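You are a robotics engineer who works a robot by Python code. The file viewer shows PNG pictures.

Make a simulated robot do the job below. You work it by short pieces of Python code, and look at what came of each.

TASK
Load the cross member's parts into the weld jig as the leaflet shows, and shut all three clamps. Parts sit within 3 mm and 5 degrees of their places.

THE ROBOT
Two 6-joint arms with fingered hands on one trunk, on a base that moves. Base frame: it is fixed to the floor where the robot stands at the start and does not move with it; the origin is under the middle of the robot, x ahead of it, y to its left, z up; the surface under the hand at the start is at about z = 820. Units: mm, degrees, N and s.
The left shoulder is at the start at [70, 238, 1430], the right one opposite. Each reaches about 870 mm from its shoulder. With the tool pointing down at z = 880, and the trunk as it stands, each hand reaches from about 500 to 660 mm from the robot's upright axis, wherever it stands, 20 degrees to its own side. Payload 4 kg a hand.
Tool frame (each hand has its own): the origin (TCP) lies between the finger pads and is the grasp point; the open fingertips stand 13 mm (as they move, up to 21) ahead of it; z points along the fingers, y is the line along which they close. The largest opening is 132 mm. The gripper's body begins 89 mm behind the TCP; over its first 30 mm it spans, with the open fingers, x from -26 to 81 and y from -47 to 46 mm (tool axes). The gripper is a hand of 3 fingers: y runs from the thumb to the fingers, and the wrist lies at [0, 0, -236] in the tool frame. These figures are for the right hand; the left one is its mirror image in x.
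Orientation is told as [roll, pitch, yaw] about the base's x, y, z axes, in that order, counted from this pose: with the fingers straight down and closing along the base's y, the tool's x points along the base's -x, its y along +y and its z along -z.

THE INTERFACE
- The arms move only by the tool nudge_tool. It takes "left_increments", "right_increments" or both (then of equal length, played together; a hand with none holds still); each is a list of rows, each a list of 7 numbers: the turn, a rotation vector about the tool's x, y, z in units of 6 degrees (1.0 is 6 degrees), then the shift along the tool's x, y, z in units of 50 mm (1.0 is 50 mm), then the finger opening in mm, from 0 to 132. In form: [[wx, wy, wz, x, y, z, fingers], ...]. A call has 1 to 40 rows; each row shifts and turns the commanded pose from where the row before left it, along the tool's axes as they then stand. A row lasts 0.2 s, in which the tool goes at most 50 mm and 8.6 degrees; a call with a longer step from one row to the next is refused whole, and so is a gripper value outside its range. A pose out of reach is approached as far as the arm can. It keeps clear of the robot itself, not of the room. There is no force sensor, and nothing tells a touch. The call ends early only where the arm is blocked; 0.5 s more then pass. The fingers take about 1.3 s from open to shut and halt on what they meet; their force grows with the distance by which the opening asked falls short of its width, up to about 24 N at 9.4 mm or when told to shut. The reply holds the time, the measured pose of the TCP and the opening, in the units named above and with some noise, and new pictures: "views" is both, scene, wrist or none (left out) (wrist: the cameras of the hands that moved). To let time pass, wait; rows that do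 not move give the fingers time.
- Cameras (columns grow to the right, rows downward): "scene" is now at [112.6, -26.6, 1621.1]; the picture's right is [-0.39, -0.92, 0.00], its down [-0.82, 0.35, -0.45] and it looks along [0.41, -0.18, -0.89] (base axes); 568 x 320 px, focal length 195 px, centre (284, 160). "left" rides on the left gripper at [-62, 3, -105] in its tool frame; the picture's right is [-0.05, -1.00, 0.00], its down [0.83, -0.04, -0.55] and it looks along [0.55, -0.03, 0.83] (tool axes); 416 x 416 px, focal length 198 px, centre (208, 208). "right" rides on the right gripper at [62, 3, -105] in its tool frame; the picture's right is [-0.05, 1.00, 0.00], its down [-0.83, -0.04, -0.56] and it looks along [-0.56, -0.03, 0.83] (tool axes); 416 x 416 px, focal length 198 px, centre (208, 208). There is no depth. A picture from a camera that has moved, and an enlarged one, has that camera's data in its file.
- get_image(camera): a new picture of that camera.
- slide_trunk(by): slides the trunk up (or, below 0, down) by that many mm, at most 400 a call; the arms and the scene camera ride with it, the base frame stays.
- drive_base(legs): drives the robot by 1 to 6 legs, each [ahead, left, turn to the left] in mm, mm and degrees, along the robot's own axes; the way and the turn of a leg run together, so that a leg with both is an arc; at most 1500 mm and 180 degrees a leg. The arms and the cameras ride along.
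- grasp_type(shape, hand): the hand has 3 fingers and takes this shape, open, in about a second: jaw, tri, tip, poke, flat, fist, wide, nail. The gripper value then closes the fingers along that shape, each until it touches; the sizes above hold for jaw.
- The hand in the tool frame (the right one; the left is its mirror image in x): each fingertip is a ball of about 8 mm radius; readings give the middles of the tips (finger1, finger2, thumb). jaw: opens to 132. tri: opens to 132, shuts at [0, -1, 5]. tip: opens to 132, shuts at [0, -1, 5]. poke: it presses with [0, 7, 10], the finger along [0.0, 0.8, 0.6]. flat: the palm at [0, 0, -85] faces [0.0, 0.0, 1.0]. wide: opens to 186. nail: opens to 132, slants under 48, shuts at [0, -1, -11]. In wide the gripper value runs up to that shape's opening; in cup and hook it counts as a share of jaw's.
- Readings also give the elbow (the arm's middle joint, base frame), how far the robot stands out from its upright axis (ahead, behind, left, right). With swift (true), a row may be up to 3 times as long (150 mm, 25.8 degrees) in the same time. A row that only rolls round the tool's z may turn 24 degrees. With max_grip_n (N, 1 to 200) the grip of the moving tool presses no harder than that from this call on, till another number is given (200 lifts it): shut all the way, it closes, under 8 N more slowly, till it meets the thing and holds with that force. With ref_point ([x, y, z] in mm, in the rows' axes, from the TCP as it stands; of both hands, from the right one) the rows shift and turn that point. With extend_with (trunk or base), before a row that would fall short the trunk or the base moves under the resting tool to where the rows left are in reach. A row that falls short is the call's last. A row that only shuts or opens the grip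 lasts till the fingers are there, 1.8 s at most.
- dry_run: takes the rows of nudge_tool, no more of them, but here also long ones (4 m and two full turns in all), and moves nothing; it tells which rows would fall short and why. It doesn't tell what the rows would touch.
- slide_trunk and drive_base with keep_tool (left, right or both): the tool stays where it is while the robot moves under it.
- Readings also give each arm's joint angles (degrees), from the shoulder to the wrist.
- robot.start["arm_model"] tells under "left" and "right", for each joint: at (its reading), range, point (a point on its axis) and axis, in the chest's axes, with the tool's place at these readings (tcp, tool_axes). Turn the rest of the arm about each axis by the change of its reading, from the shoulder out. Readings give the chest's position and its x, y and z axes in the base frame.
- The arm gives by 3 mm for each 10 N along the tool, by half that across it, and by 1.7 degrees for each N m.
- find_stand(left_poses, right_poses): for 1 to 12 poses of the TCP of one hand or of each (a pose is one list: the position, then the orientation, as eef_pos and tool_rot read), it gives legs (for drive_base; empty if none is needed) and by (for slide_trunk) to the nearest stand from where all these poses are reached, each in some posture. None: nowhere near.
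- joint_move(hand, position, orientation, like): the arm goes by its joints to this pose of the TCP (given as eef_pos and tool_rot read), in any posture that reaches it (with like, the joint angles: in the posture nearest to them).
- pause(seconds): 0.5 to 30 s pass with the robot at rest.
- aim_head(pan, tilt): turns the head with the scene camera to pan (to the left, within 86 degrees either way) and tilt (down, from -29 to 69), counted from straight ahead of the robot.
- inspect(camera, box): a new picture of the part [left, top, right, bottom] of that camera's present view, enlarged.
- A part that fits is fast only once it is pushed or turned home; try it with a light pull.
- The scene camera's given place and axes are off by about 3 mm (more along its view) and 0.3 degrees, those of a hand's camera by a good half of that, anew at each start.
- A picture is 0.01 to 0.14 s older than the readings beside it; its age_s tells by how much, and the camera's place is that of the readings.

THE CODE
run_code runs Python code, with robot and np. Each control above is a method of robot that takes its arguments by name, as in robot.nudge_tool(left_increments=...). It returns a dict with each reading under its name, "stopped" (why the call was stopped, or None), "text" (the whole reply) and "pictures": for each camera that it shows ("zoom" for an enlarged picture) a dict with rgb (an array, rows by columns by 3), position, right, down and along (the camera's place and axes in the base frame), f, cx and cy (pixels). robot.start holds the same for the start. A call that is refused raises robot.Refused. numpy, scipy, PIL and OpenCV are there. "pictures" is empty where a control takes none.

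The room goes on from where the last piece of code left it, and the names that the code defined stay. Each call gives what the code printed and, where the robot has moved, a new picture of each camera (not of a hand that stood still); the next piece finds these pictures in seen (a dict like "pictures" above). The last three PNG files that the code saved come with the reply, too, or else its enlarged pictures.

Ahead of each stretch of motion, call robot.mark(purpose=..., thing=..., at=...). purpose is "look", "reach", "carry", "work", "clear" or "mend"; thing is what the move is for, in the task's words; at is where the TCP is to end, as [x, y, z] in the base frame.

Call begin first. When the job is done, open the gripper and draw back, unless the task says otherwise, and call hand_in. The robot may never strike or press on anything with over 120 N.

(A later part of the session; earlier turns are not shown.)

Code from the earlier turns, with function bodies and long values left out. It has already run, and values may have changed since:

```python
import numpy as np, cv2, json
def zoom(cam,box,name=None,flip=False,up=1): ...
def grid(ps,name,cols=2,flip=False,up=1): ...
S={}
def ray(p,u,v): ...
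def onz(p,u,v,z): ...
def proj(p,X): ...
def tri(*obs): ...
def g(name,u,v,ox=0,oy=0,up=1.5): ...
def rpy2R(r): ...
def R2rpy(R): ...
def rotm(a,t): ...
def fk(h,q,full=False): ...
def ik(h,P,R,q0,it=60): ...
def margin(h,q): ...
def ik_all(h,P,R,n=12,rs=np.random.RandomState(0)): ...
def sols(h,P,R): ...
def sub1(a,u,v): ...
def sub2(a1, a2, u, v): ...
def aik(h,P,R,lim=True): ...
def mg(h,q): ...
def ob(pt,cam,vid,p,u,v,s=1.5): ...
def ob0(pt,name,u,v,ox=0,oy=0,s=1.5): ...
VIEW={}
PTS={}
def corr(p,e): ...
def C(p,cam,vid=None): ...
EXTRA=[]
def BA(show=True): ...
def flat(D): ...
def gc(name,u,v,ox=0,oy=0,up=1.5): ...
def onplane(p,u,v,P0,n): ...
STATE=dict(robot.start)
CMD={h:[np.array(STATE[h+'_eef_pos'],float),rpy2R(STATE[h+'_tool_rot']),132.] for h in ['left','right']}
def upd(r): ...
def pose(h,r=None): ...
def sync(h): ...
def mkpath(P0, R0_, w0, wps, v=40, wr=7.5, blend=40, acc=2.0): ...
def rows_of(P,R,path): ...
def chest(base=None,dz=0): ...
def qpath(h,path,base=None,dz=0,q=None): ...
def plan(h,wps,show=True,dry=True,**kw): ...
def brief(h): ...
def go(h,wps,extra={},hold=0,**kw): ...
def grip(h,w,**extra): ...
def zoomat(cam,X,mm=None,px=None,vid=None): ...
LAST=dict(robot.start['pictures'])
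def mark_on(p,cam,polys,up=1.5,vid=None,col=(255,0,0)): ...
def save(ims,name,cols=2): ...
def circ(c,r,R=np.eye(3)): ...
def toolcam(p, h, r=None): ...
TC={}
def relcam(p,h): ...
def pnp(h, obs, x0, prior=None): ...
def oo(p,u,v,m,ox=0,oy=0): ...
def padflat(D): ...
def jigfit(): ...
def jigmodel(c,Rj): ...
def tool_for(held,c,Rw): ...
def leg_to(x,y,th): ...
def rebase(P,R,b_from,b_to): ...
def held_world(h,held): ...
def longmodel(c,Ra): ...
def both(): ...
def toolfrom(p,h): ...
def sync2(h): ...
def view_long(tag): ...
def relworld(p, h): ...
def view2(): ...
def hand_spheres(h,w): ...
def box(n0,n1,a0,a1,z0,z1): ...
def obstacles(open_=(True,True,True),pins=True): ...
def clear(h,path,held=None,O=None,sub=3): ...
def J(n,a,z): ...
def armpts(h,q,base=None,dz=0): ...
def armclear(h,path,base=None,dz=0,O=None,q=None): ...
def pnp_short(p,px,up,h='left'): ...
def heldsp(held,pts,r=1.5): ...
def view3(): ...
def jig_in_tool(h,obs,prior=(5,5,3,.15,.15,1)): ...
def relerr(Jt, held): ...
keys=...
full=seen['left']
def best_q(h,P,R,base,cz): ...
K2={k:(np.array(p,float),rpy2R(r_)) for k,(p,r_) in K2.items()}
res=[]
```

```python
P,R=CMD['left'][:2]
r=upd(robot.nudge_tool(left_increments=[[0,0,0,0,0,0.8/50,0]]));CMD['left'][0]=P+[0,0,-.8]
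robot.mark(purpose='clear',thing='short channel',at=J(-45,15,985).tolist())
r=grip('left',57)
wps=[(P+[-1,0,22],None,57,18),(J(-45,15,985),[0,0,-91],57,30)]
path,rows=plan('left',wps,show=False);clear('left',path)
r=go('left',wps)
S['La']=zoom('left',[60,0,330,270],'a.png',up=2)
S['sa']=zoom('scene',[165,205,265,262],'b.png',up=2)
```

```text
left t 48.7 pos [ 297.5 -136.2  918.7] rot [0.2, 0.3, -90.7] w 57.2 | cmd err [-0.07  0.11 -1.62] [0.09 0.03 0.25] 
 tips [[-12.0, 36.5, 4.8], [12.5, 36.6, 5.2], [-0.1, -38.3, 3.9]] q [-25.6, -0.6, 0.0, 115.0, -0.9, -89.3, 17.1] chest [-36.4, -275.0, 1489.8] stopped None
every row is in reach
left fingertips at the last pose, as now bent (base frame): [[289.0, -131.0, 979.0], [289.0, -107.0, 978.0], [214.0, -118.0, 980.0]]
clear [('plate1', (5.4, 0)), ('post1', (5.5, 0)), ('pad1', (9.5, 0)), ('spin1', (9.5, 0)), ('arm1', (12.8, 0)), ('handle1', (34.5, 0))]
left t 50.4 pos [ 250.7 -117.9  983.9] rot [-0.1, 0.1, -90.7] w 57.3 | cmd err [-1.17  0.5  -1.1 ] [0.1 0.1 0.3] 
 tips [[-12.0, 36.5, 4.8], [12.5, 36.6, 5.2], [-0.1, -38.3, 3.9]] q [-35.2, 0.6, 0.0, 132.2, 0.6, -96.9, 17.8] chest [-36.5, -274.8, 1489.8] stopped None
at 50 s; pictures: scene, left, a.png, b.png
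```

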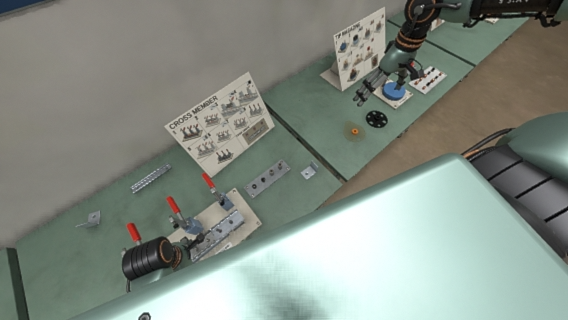

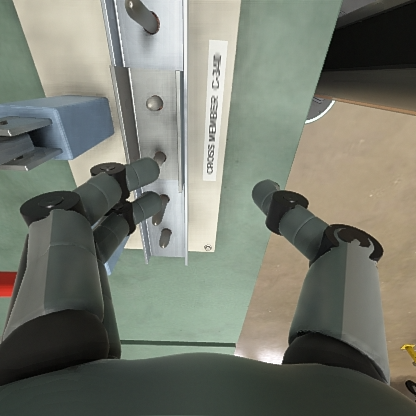

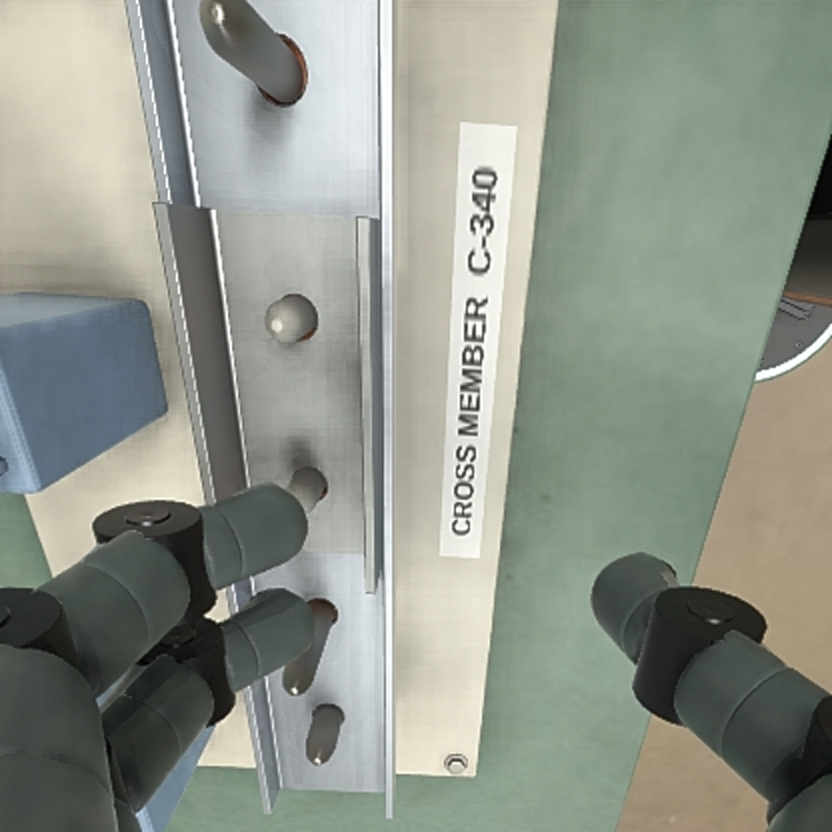

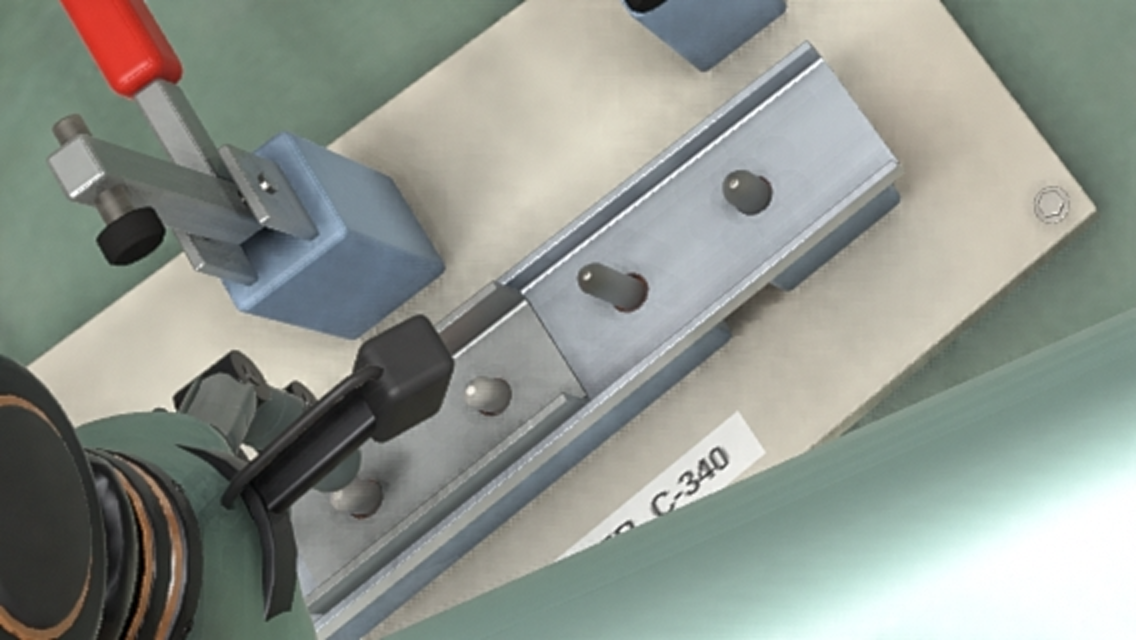

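```python
C1=(-60,60,12)
Pn=np.array([370.9,-421,960.]);Rn1=rpy2R([0,0,-61])
m,qn=best_q('right',Pn,Rn1,C1,1490);print(m,qn)
b=STATE['robot x, y, heading'];P1,R1=rebase(Pn,Rn1,C1,b);print(P1,R2rpy(R1))
q0=np.array(STATE['right_joint angles']);c,Rc=chest()
for s in np.linspace(0,1,9):
    p_,r_=fk('right',q0*(1-s)+qn*s);print(np.round(Rc@p_+c),np.round(Rc@r_[:,2],2),np.linalg.norm(Rc@p_+c-(pose('right')[0]*(1-s)+P1*s)))
robot.mark(purpose='reach',thing='nut',at=[370.9,-421.,848.])
r=upd(robot.grasp_type(shape='tip',hand='right'));print(r['text'])
```

```text
31.13274933579794 [-21.56  60.54   0.    86.27  61.95 -66.82 -20.56]
[  92.87 -906.21  960.  ] [  0.   0. -91.]
[ 211. -846. 1243.] [ 0. -0. -1.] 7.018737281097321
[ 283. -799. 1242.] [ 0.35  0.29 -0.89] 108.13436123113746
[ 349. -803. 1271.] [ 0.68  0.35 -0.65] 202.86036773561645
[ 387. -861. 1295.] [ 0.9   0.16 -0.41] 270.4749976698951
[ 381. -948. 1283.] [ 0.94 -0.16 -0.31] 299.76534583157894
[  331. -1024.  1222.] [ 0.79 -0.45 -0.41] 284.3354814324758
[  250. -1049.  1126.] [ 0.53 -0.55 -0.65] 223.8497665002732
[  163. -1006.  1027.] [ 0.23 -0.39 -0.89] 124.36314258186918
[  90. -905.  960.] [-0.  0. -1.] 3.0608561160589645
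clock: 51.3
left_eef_pos: [251.7, -118.9, 982.7]
left_tool_rot: [-0.1, 0.1, -90.7]
left_width: 57.3
left_shape: jaw
left_fingertips: [[-12.0, 36.5, 4.8], [12.5, 36.6, 5.2], [-0.1, -38.3, 3.9]]
left_joint angles: [-35.4, 0.4, 0.0, 132.3, 0.4, -97.0, 17.7]
left_elbow: [-52.1, -16.6, 1212.3]
right_eef_pos: [215.6, -849.9, 1238.8]
right_tool_rot: [0.1, 0.1, -18.1]
right_width: 131.9
right_shape: tip
right_fingertips: [[12.0, 74.4, 5.4], [-11.8, 74.0, 5.3], [-0.4, -75.2, 4.3]]
right_joint angles: [-16.7, 110.9, 0.0, 109.0, -75.6, 67.5, 109.2]
right_elbow: [-80.0, -825.8, 1591.9]
trunk travel left (down, up): [-936.0, 4.0]
robot x, y, heading: [-39.8, -274.2, -18.0]
stands out: [468.0, 256.0, 292.0, 612.0]
chest position: [-36.5, -274.7, 1489.8]
chest axes: [[0.9506, -0.3103, -0.0011], [0.3103, 0.9506, 0.001], [0.0007, -0.0013, 1.0]]
head pan, tilt: [-23.3, 63.0]
at 51 s; pictures: scene
```

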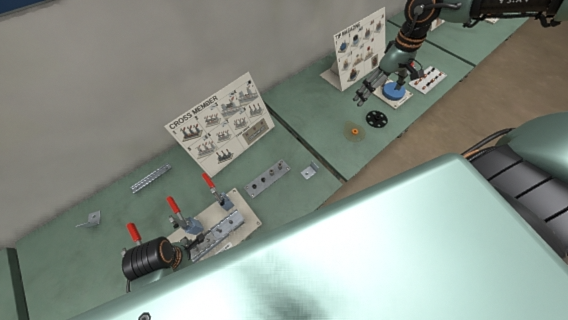

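```python
try:
    r=upd(robot.joint_move(hand='right',position=[float(x) for x in P1],orientation=[0.,0.,float(R2rpy(R1)[2])],like=[float(x) for x in qn]));print(r['text']);sync('right')
except robot.Refused as e: print('refused',e)
```

```text
clock: 58.2
left_eef_pos: [251.5, -119.0, 982.6]
left_tool_rot: [-0.1, 0.1, -90.7]
left_width: 57.3
left_shape: jaw
left_fingertips: [[-12.0, 36.5, 4.8], [12.5, 36.6, 5.2], [-0.1, -38.3, 3.9]]
left_joint angles: [-35.3, 0.4, 0.0, 132.3, 0.4, -97.1, 17.7]
left_elbow: [-49.3, -17.4, 1210.0]
right_eef_pos: [93.1, -906.7, 960.0]
right_tool_rot: [0.1, 0.2, -91.0]
right_width: 132.0
right_shape: tip
right_fingertips: [[12.0, 74.4, 5.4], [-11.8, 74.0, 5.3], [-0.4, -75.2, 4.3]]
right_joint angles: [-22.6, 61.7, 0.0, 87.2, 62.8, -66.0, -19.8]
right_elbow: [-160.9, -782.0, 1339.8]
trunk travel left (down, up): [-936.0, 4.0]
robot x, y, heading: [-39.8, -274.2, -18.0]
stands out: [406.0, 256.0, 292.0, 616.0]
chest position: [-37.7, -275.7, 1488.7]
chest axes: [[0.9506, -0.3103, -0.0006], [0.3103, 0.9506, 0.0012], [0.0002, -0.0013, 1.0]]
head pan, tilt: [-23.3, 63.0]
at 58 s; pictures: scene, right
```

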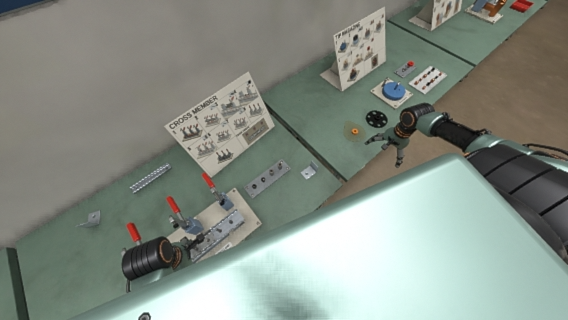

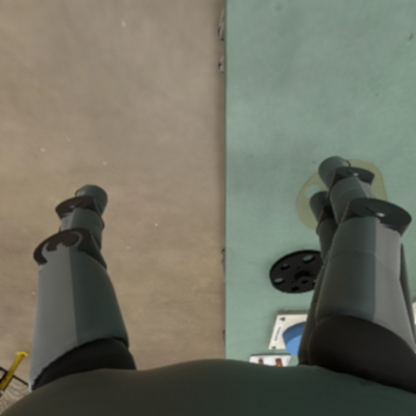

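```python
def sim_drive(leg,n=20):
    b=STATE['robot x, y, heading'];out=[]
    for s in np.linspace(0,1,n+1)[1:]:
        a=np.radians(leg[2])*s
        V=np.eye(2) if abs(a)<1e-6 else np.array([[np.sin(a),-(1-np.cos(a))],[1-np.cos(a),np.sin(a)]])/a
        d=rotm([0,0,1],b[2])[:2,:2]@V@np.array(leg[:2])*s;out.append((b[0]+d[0],b[1]+d[1],b[2]+leg[2]*s))
    return out
def drive_clear(leg,held={},O=None):
    b=STATE['robot x, y, heading'];bs=sim_drive(leg);print('base',np.round(bs[4::5]).tolist())
    for h in ('left','right'):
        path=[(*rebase(*pose(h),b,x),STATE[h+'_width']) for x in bs];print(h,[np.round(p[0]).tolist() for p in path[4::5]]);clear(h,path,held.get(h),O,sub=1)
leg=leg_to(*C1);print(leg);drive_clear(leg)
```

```text
[-38.09668856823087, 336.5157229246576, 30.0]
base [[-28.0, -190.0, -10.0], [-28.0, -106.0, -3.0], [-39.0, -22.0, 4.0], [-60.0, 60.0, 12.0]]
left [[240.0, 2.0, 983.0], [213.0, 120.0, 983.0], [171.0, 233.0, 983.0], [115.0, 340.0, 983.0]]
clear [('pad0', (19.0, 3)), ('spin0', (21.2, 4)), ('pin75', (29.0, 1)), ('pad1', (42.6, 0)), ('spin1', (44.6, 0)), ('pin125', (50.1, 3))]
right [[186.0, -800.0, 960.0], [264.0, -682.0, 960.0], [326.0, -555.0, 960.0], [371.0, -421.0, 960.0]]
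clear [('arm2', (53.6, 19)), ('pad2', (54.5, 19)), ('spin2', (55.6, 19)), ('post2', (68.7, 19)), ('handle2', (69.1, 19)), ('plate2', (72.3, 19))]
at 58 s; pictures: none, as the robot has not moved
```

```python
robot.mark(purpose='reach',thing='nut',at=[370.9,-421.,848.])
r=upd(robot.drive_base(legs=[leg]));print(r['stopped'])
r=upd(robot.pause(seconds=0.5));print(r['text']);sync('left');sync2('right')
LAST['scene']=robot.get_image(camera='scene')['pictures']['scene']
z=zoomat('right',PTS['n1']*.5+PTS['n2']*.5,px=150);S['R7']=z
S['R7b']=zoomat('right',PTS['sl1']*.5+PTS['sl2']*.5,px=100)
S['s7']=zoomat('scene',PTS['n2'],px=60)
save([mark_on(k,'right',[PTS[n] for n in ['n1','n2','sl1','sl2','tb0','tb1','tb2']],2) for k in (z,S['R7b'])],'a.png')
save([mark_on(S['s7'],'scene',[PTS[n] for n in ['n1','n2','sl1','sl2','tb0','tb1','tb2']],2)],'b.png',1)
```

```text
None
clock: 61.1
left_eef_pos: [121.4, 329.7, 984.0]
left_tool_rot: [-0.1, 0.0, -61.6]
left_width: 57.3
left_shape: jaw
left_fingertips: [[-11.4, 36.7, 5.0], [12.5, 36.6, 5.2], [-0.1, -38.3, 3.9]]
left_joint angles: [-35.3, 0.4, 0.0, 132.3, 0.4, -97.1, 17.7]
left_elbow: [-190.8, 274.2, 1210.2]
right_eef_pos: [365.4, -435.1, 959.6]
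right_tool_rot: [0.0, 0.2, -62.0]
right_width: 132.0
right_shape: tip
right_fingertips: [[12.0, 74.4, 5.4], [-11.8, 74.0, 5.3], [-0.4, -75.2, 4.3]]
right_joint angles: [-22.6, 61.7, 0.0, 87.2, 62.8, -66.0, -19.9]
right_elbow: [81.7, -451.7, 1336.4]
trunk travel left (down, up): [-936.0, 4.0]
robot x, y, heading: [-52.5, 54.0, 10.9]
stands out: [406.0, 251.0, 292.0, 616.0]
chest position: [-54.2, 53.9, 1489.2]
chest axes: [[0.9817, 0.1907, -0.0005], [-0.1907, 0.9817, 0.0012], [0.0007, -0.0011, 1.0]]
head pan, tilt: [-23.3, 63.0]
sync [ 365.4 -435.1  959.6] [ 364.26 -436.06  959.56]
at 61 s; pictures: scene, right, left, a.png, b.png
```

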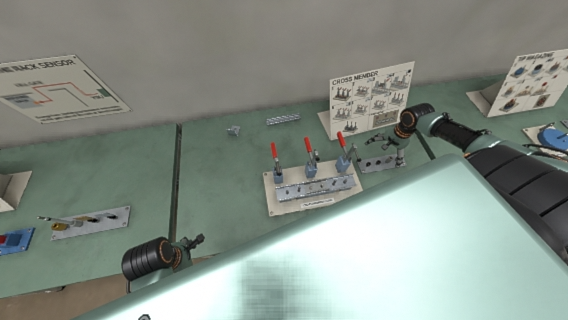

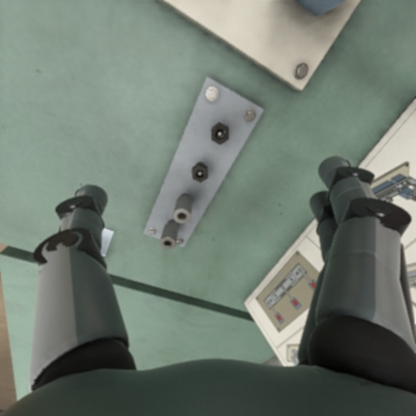

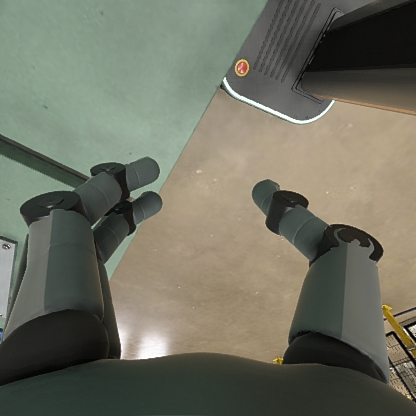

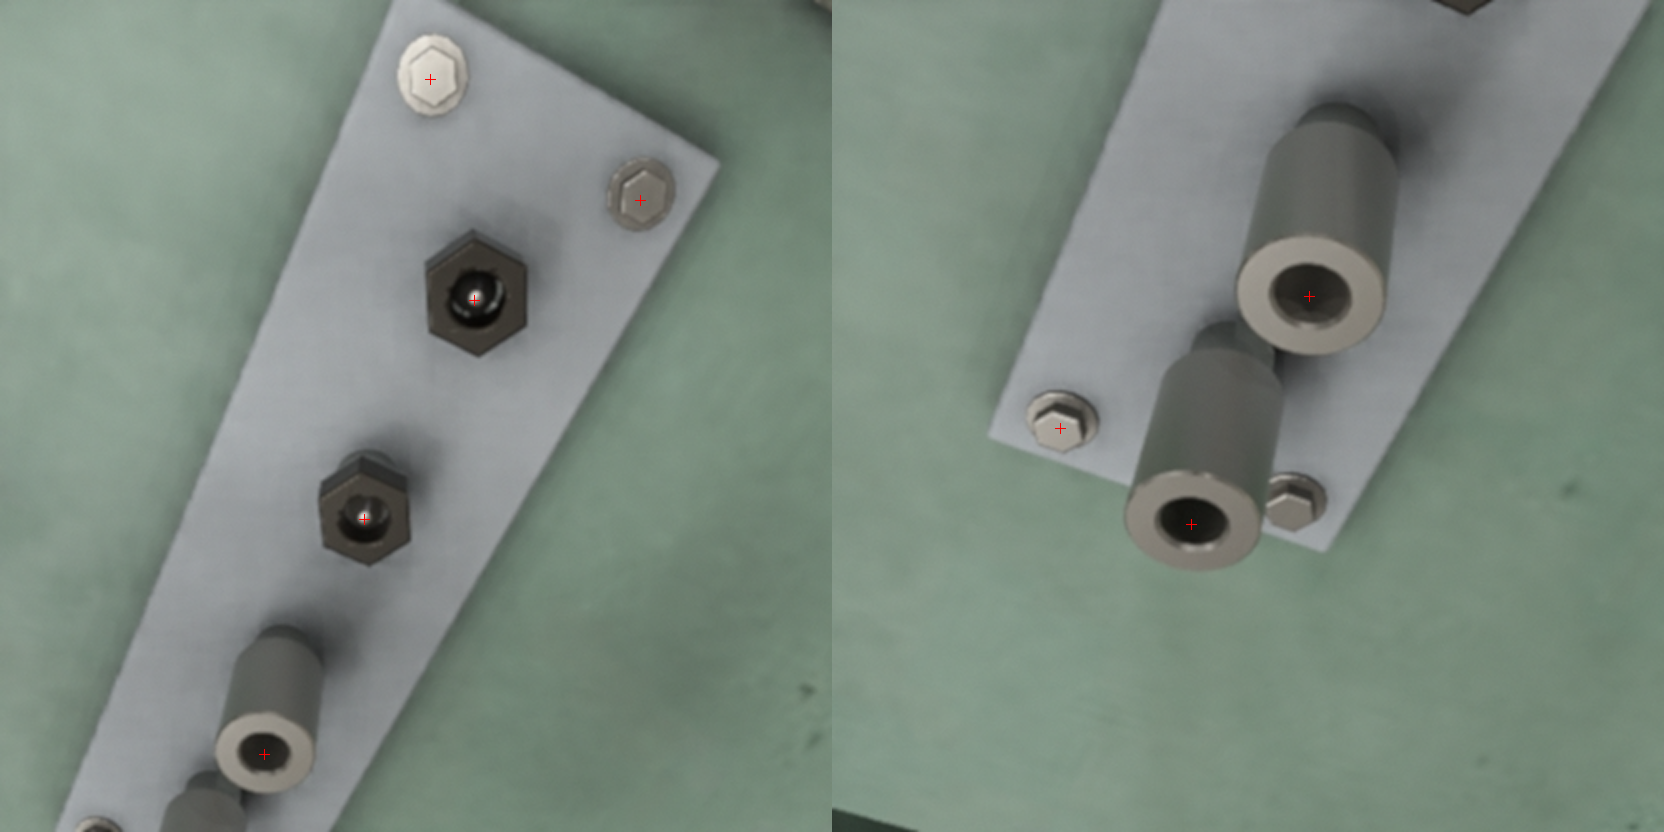

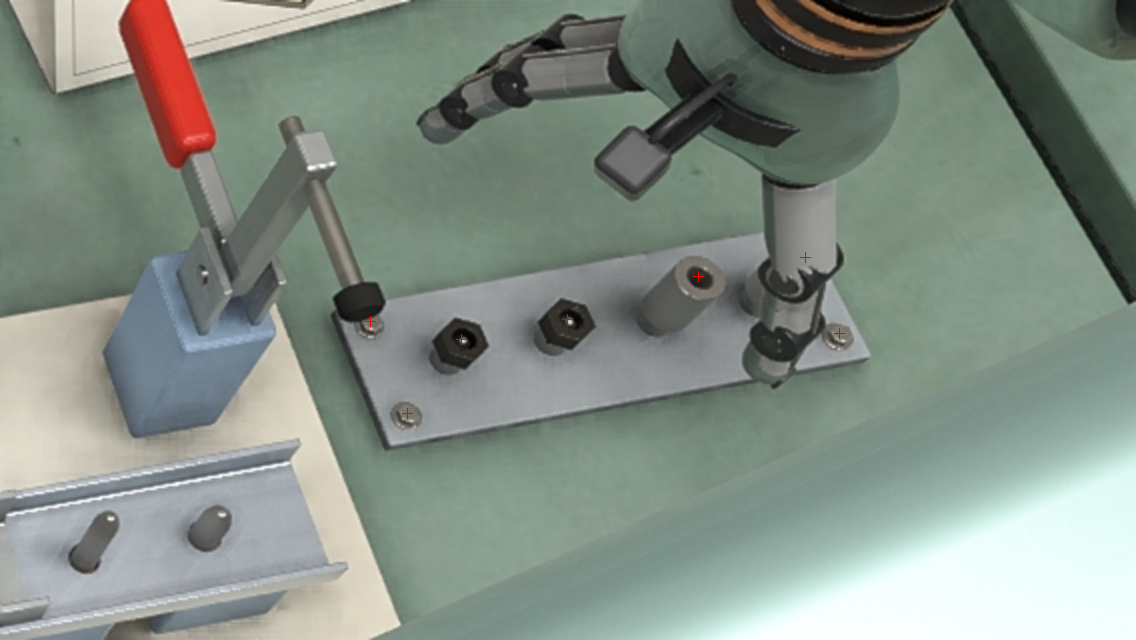

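```python
for n,k,uv in [('n1','R7',(477,297)),('n2','R7',(365,518)),('tb1','R7',(432.5,76)),('tb2','R7',(644,196)),('sl1','R7b',(1311-832,294.5)),('sl2','R7b',(1193-832,521)),('tb0','R7b',(1058-832,431))]:
    ob(n,'right','right7',S[k],uv[0]/2,uv[1]/2,.8)
for n,uv in [('n1',(464,341)),('n2',(571,322)),('sl1',(700,278.5)),('tb1',(406,414)),('tb0',(838,335))]:
    ob(n,'scene','scene7',S['s7'],uv[0]/2,uv[1]/2,1)
BA(['n','sl','tb']);print(VIEW['right7'])
pc=C(S['R7'],'right','right7')
hx=np.array([onz(pc,u/2,v/2,PTS['n1'][2]) for u,v in [(474,236),(527,265),(528,327),(479,357),(428,332),(426,270)]])-PTS['n1'];print(hx,np.linalg.norm(hx,axis=1),np.degrees(np.arctan2(hx[:,1],hx[:,0])))
print('hole',[onz(pc,u/2,v/2,PTS['n1'][2])-PTS['n1'] for u,v in [(447,297),(507,297)]])
print('nut bottom',onplane(pc,362/2,455/2,PTS['n2']+hx[0],[hx[0][0],hx[0][1],0]),'top',onplane(pc,362/2,472/2,PTS['n2']+hx[0],[hx[0][0],hx[0][1],0]))
pc=C(S['R7b'],'right','right7')
print('sleeve',[onz(pc,(u-832)/2,v/2,PTS['sl1'][2])-PTS['sl1'] for u,v in [(1238,294),(1385,294),(1270,294),(1352,294)]])
dr=(pc['position']-PTS['sl1'])*[1,1,0];dr/=np.linalg.norm(dr)
print('sleeve bottom',onplane(pc,(1335-832)/2,121/2,PTS['sl1']+dr*10.3,dr))
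N1=PTS['n1'].copy()
wps=[([N1[0],N1[1],900],Rn1,40),([N1[0],N1[1],873],Rn1,34,18)]
path,rows=plan('right',wps,show=False,v=25);clear('right',path)
r=go('right',wps,v=25,hold=2)
S['Ra']=zoom('right',[120,100,300,280],'a.png',up=2.5)
S['sa']=zoomat('scene',PTS['n1']+[0,0,40],px=60);save([mark_on(S['sa'],'scene',[],2)],'b.png',1)
```

```text
scene [-0.12 -4.42  2.63 -0.09 -0.51 -0.16] +- [1.81 2.08 1.32 0.13 0.11 0.08]
left [ 1.06  0.89  0.68 -0.05 -0.02 -0.05] +- [0.9  0.9  0.92 0.11 0.11 0.11]
right [-0.96  0.56  0.21  0.02  0.05 -0.05] +- [1.08 1.06 1.6  0.13 0.13 0.12]
rms 0.3546000041937143 bad []
n1 [ 371.29 -421.18  849.06] [0.9  1.04 2.09]
n2 [ 370.4  -471.18  849.13] [0.94 1.15 2.04]
sl1 [ 369.63 -521.27  871.47] [0.97 1.23 1.88]
sl2 [ 368.7  -571.65  870.86] [1.02 1.37 1.92]
tb0 [ 344.95 -598.47  832.24] [1.06 1.5  2.09]
tb1 [ 348.72 -392.89  830.97] [0.89 1.   2.2 ]
tb2 [ 394.75 -393.79  831.5 ] [0.94 1.01 2.41]
[-0.16  0.2   0.44  0.    0.01 -0.01]
[[ -5.36   9.41   0.  ]
 [  5.85   9.11   0.  ]
 [ 11.4   -0.7    0.  ]
 [  5.51  -9.76   0.  ]
 [ -5.53  -9.69   0.  ]
 [-10.76   0.34   0.  ]] [10.83 10.83 11.42 11.21 11.15 10.77] [ 119.65   57.31   -3.53  -60.56 -119.71  178.19]
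hole [array([-5.08, -2.34,  0.  ]), array([5.17, 2.47, 0.  ])]
nut bottom [ 365.19 -461.69  840.94] top [ 365.49 -461.51  850.63]
sleeve [array([-9.6 , -4.36,  0.  ]), array([9.65, 4.67, 0.  ]), array([-5.41, -2.39,  0.  ]), array([5.33, 2.65, 0.  ])]
sleeve bottom [ 366.15 -511.49  839.13]
every row is in reach
right fingertips at the last pose, as now bent (base frame): [[432.0, -374.0, 868.0], [443.0, -395.0, 868.0], [307.0, -457.0, 869.0]]
clear [('plate2', (42.9, 5)), ('post2', (50.9, 5)), ('arm2', (50.9, 5)), ('pad2', (53.0, 2)), ('spin2', (53.9, 2)), ('handle2', (57.9, 5))]
right t 63.2 pos [ 372.8 -421.3  872.9] rot [-0.1, -0.2, -60.9] w 38.6 | cmd err [ 1.51 -0.12 -0.1 ] [-0.22 -0.01  0.1 ] 
 tips [[11.9, 23.7, 5.1], [-12.3, 23.6, 5.1], [-0.1, -30.9, 3.6]] q [-9.4, 42.9, 0.0, 70.6, 46.7, -66.6, -32.3] chest [-54.0, 54.2, 1489.2] stopped None
at 63 s; pictures: scene, right, a.png, b.png
```

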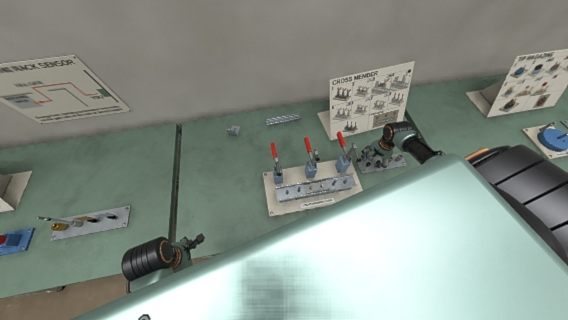

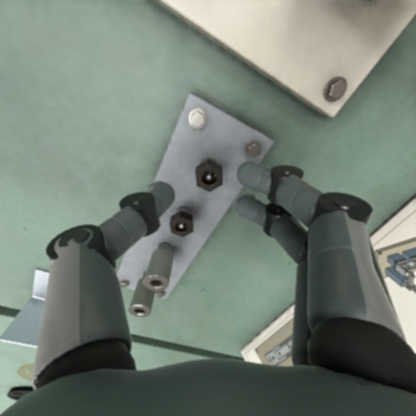

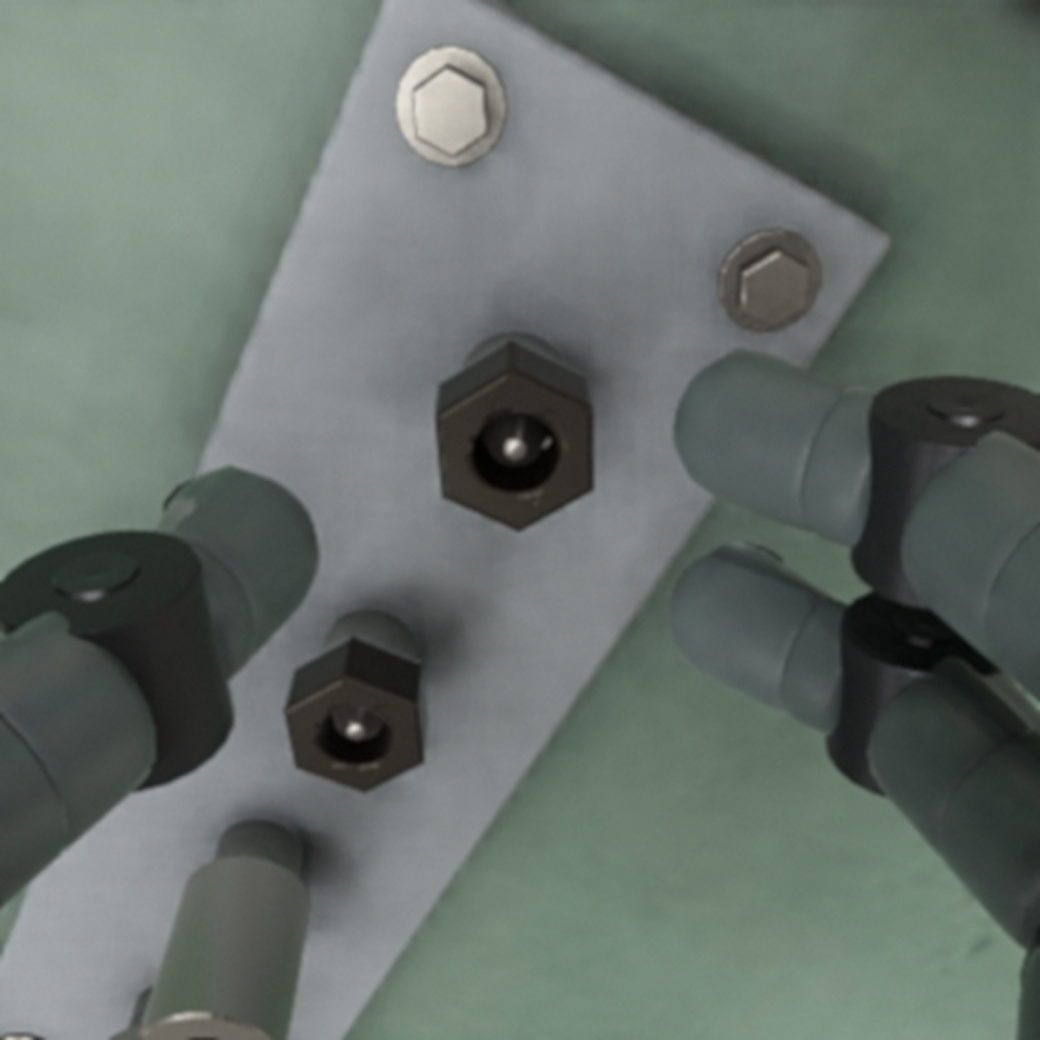

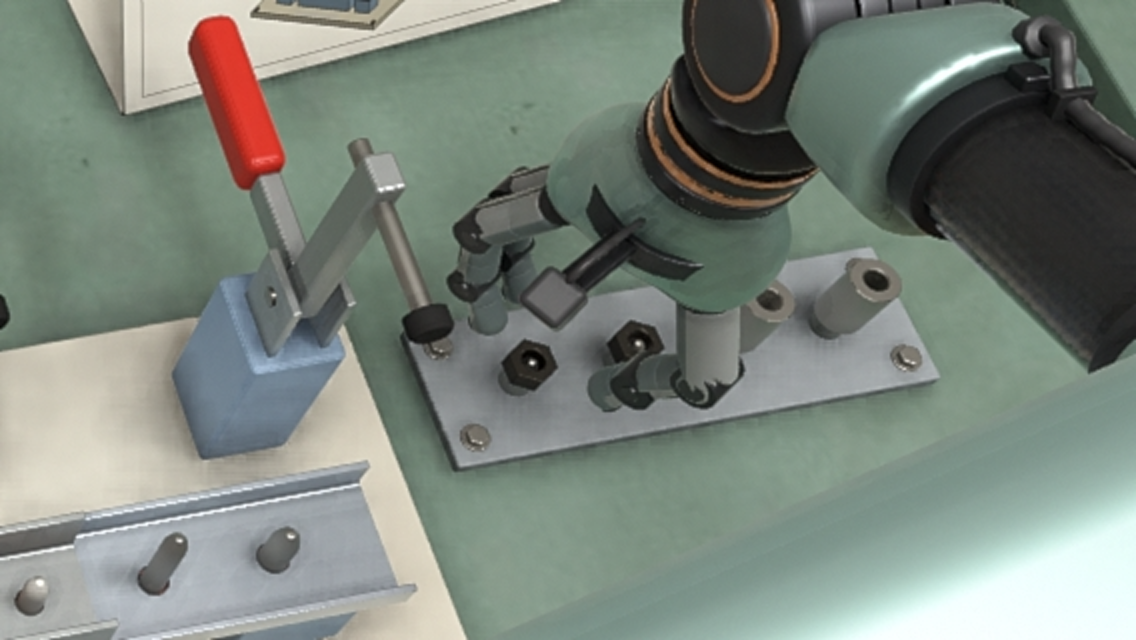

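```python
for n,uv in [('n1',(516.5,451.5)),('n2',(355,735)),('tb1',(449,112)),('tb2',(774,287))]: ob(n,'right','right8',S['Ra'],uv[0]/2.5,uv[1]/2.5,.7)
for n,uv in [('n1',(533,361)),('sl2',(876,276))]: ob(n,'scene','scene8',S['sa'],uv[0]/2,uv[1]/2,1)
EXTRA.append(lambda D:np.array([D['n1'][2]-D['n2'][2],D['sl1'][2]-D['sl2'][2],D['tb1'][2]-D['tb2'][2],D['tb1'][2]-D['tb0'][2]])/.2)
BA(['n','sl','tb']);print(VIEW['right8'])
HEX=[(10.97*np.cos(a),10.97*np.sin(a),0) for a in np.radians([0,60,120,180,240,300])]
def pnp_nut(p,px,up,t0,prior=(5,5,5,.2,.2,10)):
    # corners from the top of the picture, clockwise; nut frame = tool axes flipped upright
    Rn_=np.diag([1.,-1,-1]);M=[(10.97*np.cos(a),-10.97*np.sin(a),0) for a in np.radians([0,60,120,180,240,300])]
    return pnp('right',[(p,uv[0]/up,uv[1]/up,m) for uv,m in zip(px,M) if uv is not None],(np.array(t0,float),Rn_),list(prior))
Nt=pnp_nut(S['Ra'],[(512,372),(593,405),(593,490),(520,529),(443,497),(438,413)],2.5,[0,0,24])
P,R=toolfrom(S['Ra'],'right');pc=C(S['Ra'],'right','right8');print('by BA, in tool',np.array([TC['right'][k] for k in('right','down','along')]).shape)
rc=relcam(S['Ra'],'right');Mw=np.array([pc[k] for k in('right','down','along')]).T;Mt=np.array([rc[k] for k in('right','down','along')]).T
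print(rc['position']+Mt@np.linalg.inv(Mw)@(PTS['n1']-pc['position']))
```

```text
scene [ 0.45 -4.68  3.08 -0.1  -0.55 -0.15] +- [1.75 2.08 1.27 0.13 0.1  0.08]
left [ 0.96  0.87  0.64 -0.05 -0.02 -0.05] +- [0.89 0.89 0.91 0.11 0.11 0.11]
right [-1.3   0.78  0.56  0.04  0.12 -0.05] +- [1.   1.   1.55 0.12 0.13 0.12]
rms 0.364022508983267 bad [('sc2', 'scene0', [-2.5, -1.8])]
n1 [ 371.55 -420.88  849.57] [0.83 0.94 1.73]
n2 [ 370.6  -470.89  849.58] [0.87 1.04 1.73]
sl1 [ 369.96 -521.12  871.29] [0.92 1.1  1.72]
sl2 [ 369.05 -571.13  871.27] [0.97 1.22 1.72]
tb0 [ 345.35 -598.46  831.72] [1.01 1.37 1.82]
tb1 [ 348.94 -392.68  831.69] [0.83 0.91 1.82]
tb2 [ 394.93 -393.4   831.67] [0.83 0.92 1.82]
[-0.97 -0.06  0.78  0.   -0.01  0.  ]
pnp [-0.28 -0.36 25.38  0.    0.    0.09] sd [0.7  0.13 1.49 0.2  0.2  0.69] res [ 0.17 -1.35 -0.19  1.22  0.07 -0.45  0.1   0.37  0.36 -0.65 -0.5   0.85]
by BA, in tool (3, 3)
[ 1.12 -0.39 22.85]
at 63 s; pictures: none, as the robot has not moved
```

```python
sync2('right');P,R=CMD['right'][:2]
r=go('right',[(P+R@[0.6,-1.5,22.5],R,34,9)],acc=1)
LAST['right']=robot.get_image(camera='right')['pictures']['right']
S['Ra']=zoom('right',[130,120,290,280],'a.png',up=2.5)
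```

```text
sync [ 372.8 -421.3  872.9] [ 371.96 -421.37  873.03]
right t 64.4 pos [ 371.  -420.4  850.3] rot [0.0, -0.2, -60.9] w 34.5 | cmd err [ 0.21  1.2  -0.17] [-0.02 -0.06  0.06] 
 tips [[12.0, 25.3, 4.6], [-12.2, 24.9, 5.0], [-0.6, -26.4, 4.6]] q [-6.9, 40.0, 0.0, 65.4, 44.7, -64.5, -35.2] chest [-54.0, 54.2, 1489.2] stopped None
at 64 s; pictures: scene, right, a.png
```

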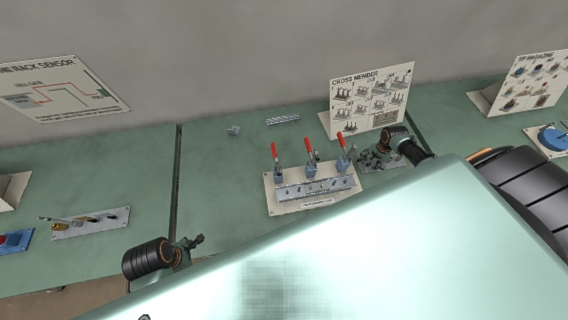

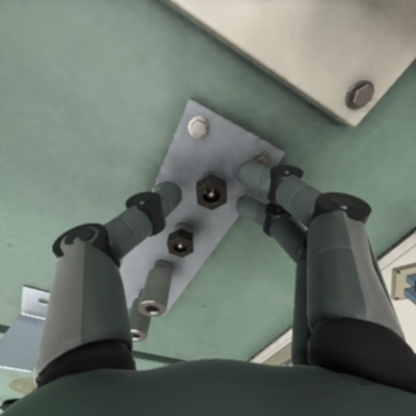

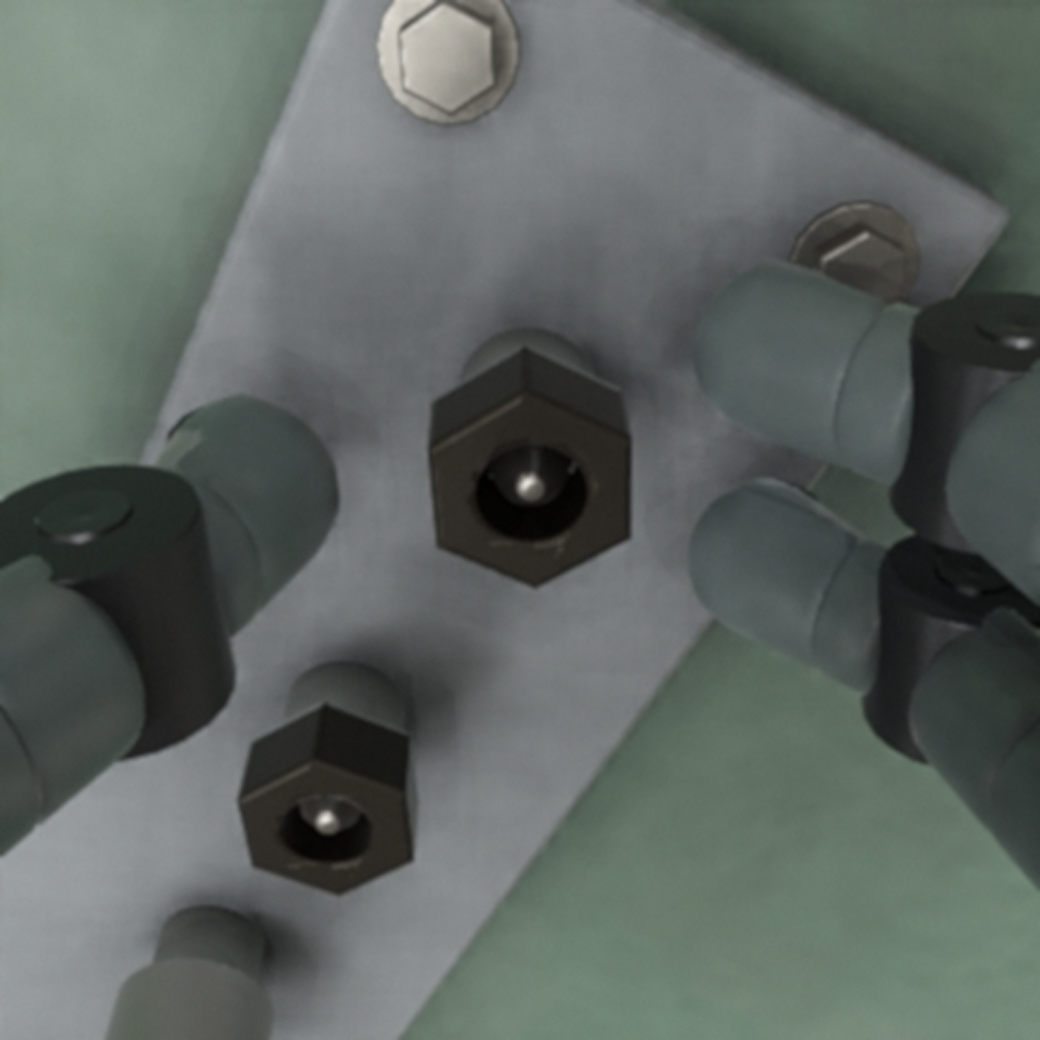

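```python
Nt=pnp_nut(S['Ra'],[(526,391),(631,437),(631,538),(536,587),(438,546),(430,448)],2.5,[0,0,2],prior=(10,10,10,.2,.2,10))
for n,uv in [('n1',(531.5,493.5)),('n2',(325,829)),('tb1',(446,57))]: ob(n,'right','right9',S['Ra'],uv[0]/2.5,uv[1]/2.5,.7)
BA(['n']);print(VIEW['right9'])
def intool(p,h,vid,X):
    pc=C(p,h,vid);rc=relcam(p,h);Mw=np.array([pc[k] for k in('right','down','along')]).T;Mt=np.array([rc[k] for k in('right','down','along')]).T
    return rc['position']+Mt@np.linalg.inv(Mw)@(X-pc['position'])
print(intool(S['Ra'],'right','right9',PTS['n1']))
def ball(pc,c,r):
    d=np.array(c)-pc['position'];d/=np.linalg.norm(d);a=np.cross(d,[0,1,0]);a/=np.linalg.norm(a);return circ(c,r,np.array([a,np.cross(d,a),d]).T)
def overlay_tool(p,h,polys,up):
    pc=relcam(p,h);im=cv2.resize(p['rgb'],None,fx=up,fy=up,interpolation=cv2.INTER_CUBIC)
    for P_ in polys: cv2.polylines(im,[np.round((proj(pc,P_)*up-.5)*16).astype(np.int32)],False,(255,0,0),1,cv2.LINE_AA,4)
    return im
pc=relcam(S['Ra'],'right')
save([overlay_tool(S['Ra'],'right',[ball(pc,t,8) for t in STATE['right_fingertips']],2.5)],'a.png',1)
```

```text
pnp [-1.61  0.98  2.49  0.   -0.   -0.21] sd [0.6  0.1  1.03 0.2  0.2  0.55] res [ 0.34 -0.32 -0.15  0.54 -0.14 -0.33  0.25  0.13  0.19 -0.02 -0.48  0.  ]
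scene [ 0.71 -4.73  3.19 -0.1  -0.56 -0.16] +- [1.74 2.08 1.26 0.13 0.1  0.08]
left [ 0.96  0.86  0.6  -0.05 -0.02 -0.05] +- [0.89 0.89 0.91 0.11 0.11 0.11]
right [-1.16  0.66  0.71  0.05  0.12 -0.05] +- [0.93 0.96 1.53 0.12 0.13 0.12]
rms 0.3657976728768455 bad [('sc2', 'scene0', [-2.5, -1.8])]
n1 [ 371.53 -420.75  850.14] [0.8  0.91 1.66]
n2 [ 370.5  -470.65  850.13] [0.84 1.   1.66]
[ 0.1  -0.53  0.88  0.    0.01 -0.01]
[-0.45  1.06  0.89]
at 64 s; pictures: a.png
```

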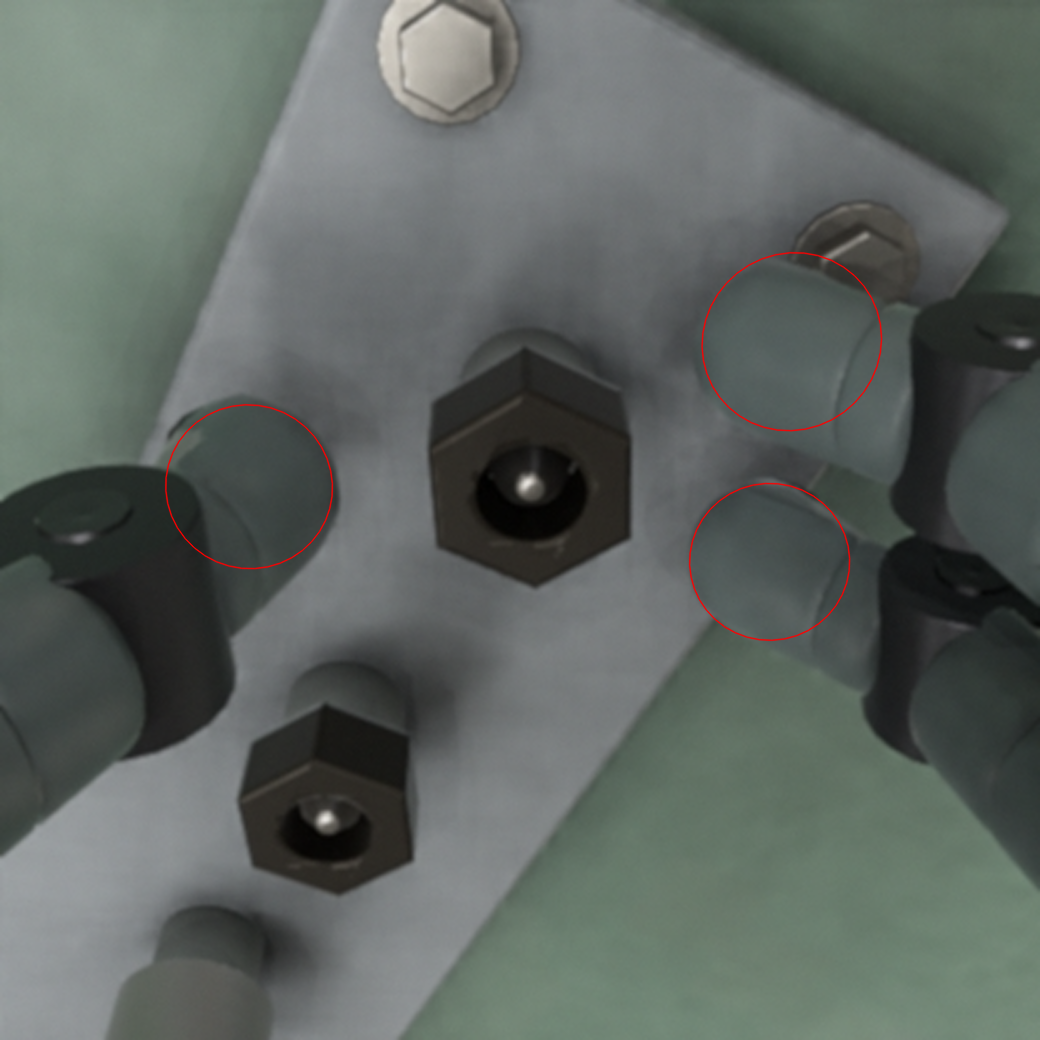

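```python
P,R=CMD['right'][:2]
r=upd(robot.nudge_tool(right_increments=[[0,0,0,-0.6/50,0,0.7/50,34],[0,0,0,0,0,0,0]],max_grip_n=9));CMD['right'][0]=P+R@[-.6,0,.7];CMD['right'][2]=0;brief('right')
S['Rb']=zoom('right',[150,135,270,255])
robot.mark(purpose='carry',thing='nut',at=J(0,24,921).tolist())
P,R=CMD['right'][:2]
r=go('right',[(P+[0,0,22],R,0,9)],acc=1)
S['Ra']=zoom('right',[150,135,270,255]);grid([S['Rb'],S['Ra']],'a.png',up=2)
```

```text
right t 66.1 pos [ 371.  -422.9  849.5] rot [0.0, -0.2, -60.9] w 9.5 | cmd err [-0.08 -0.77 -0.27] [-0.02 -0.06  0.06] 
 tips [[12.7, 12.9, 5.4], [-11.8, 12.4, 5.9], [-0.4, -13.4, 3.4]] q [-6.9, 39.9, 0.0, 65.1, 44.7, -64.4, -35.4] chest [-54.1, 54.2, 1489.2] stopped None
right t 67.3 pos [ 371.  -420.6  872.9] rot [-0.1, -0.3, -60.9] w 9.7 | cmd err [-0.08  1.53  1.13] [-0.15 -0.02  0.06] 
 tips [[12.7, 12.9, 5.4], [-11.8, 12.4, 5.9], [-0.4, -13.4, 3.4]] q [-9.8, 43.1, 0.0, 70.9, 46.9, -66.4, -32.1] chest [-54.1, 54.1, 1489.2] stopped None
at 67 s; pictures: scene, right, a.png
```

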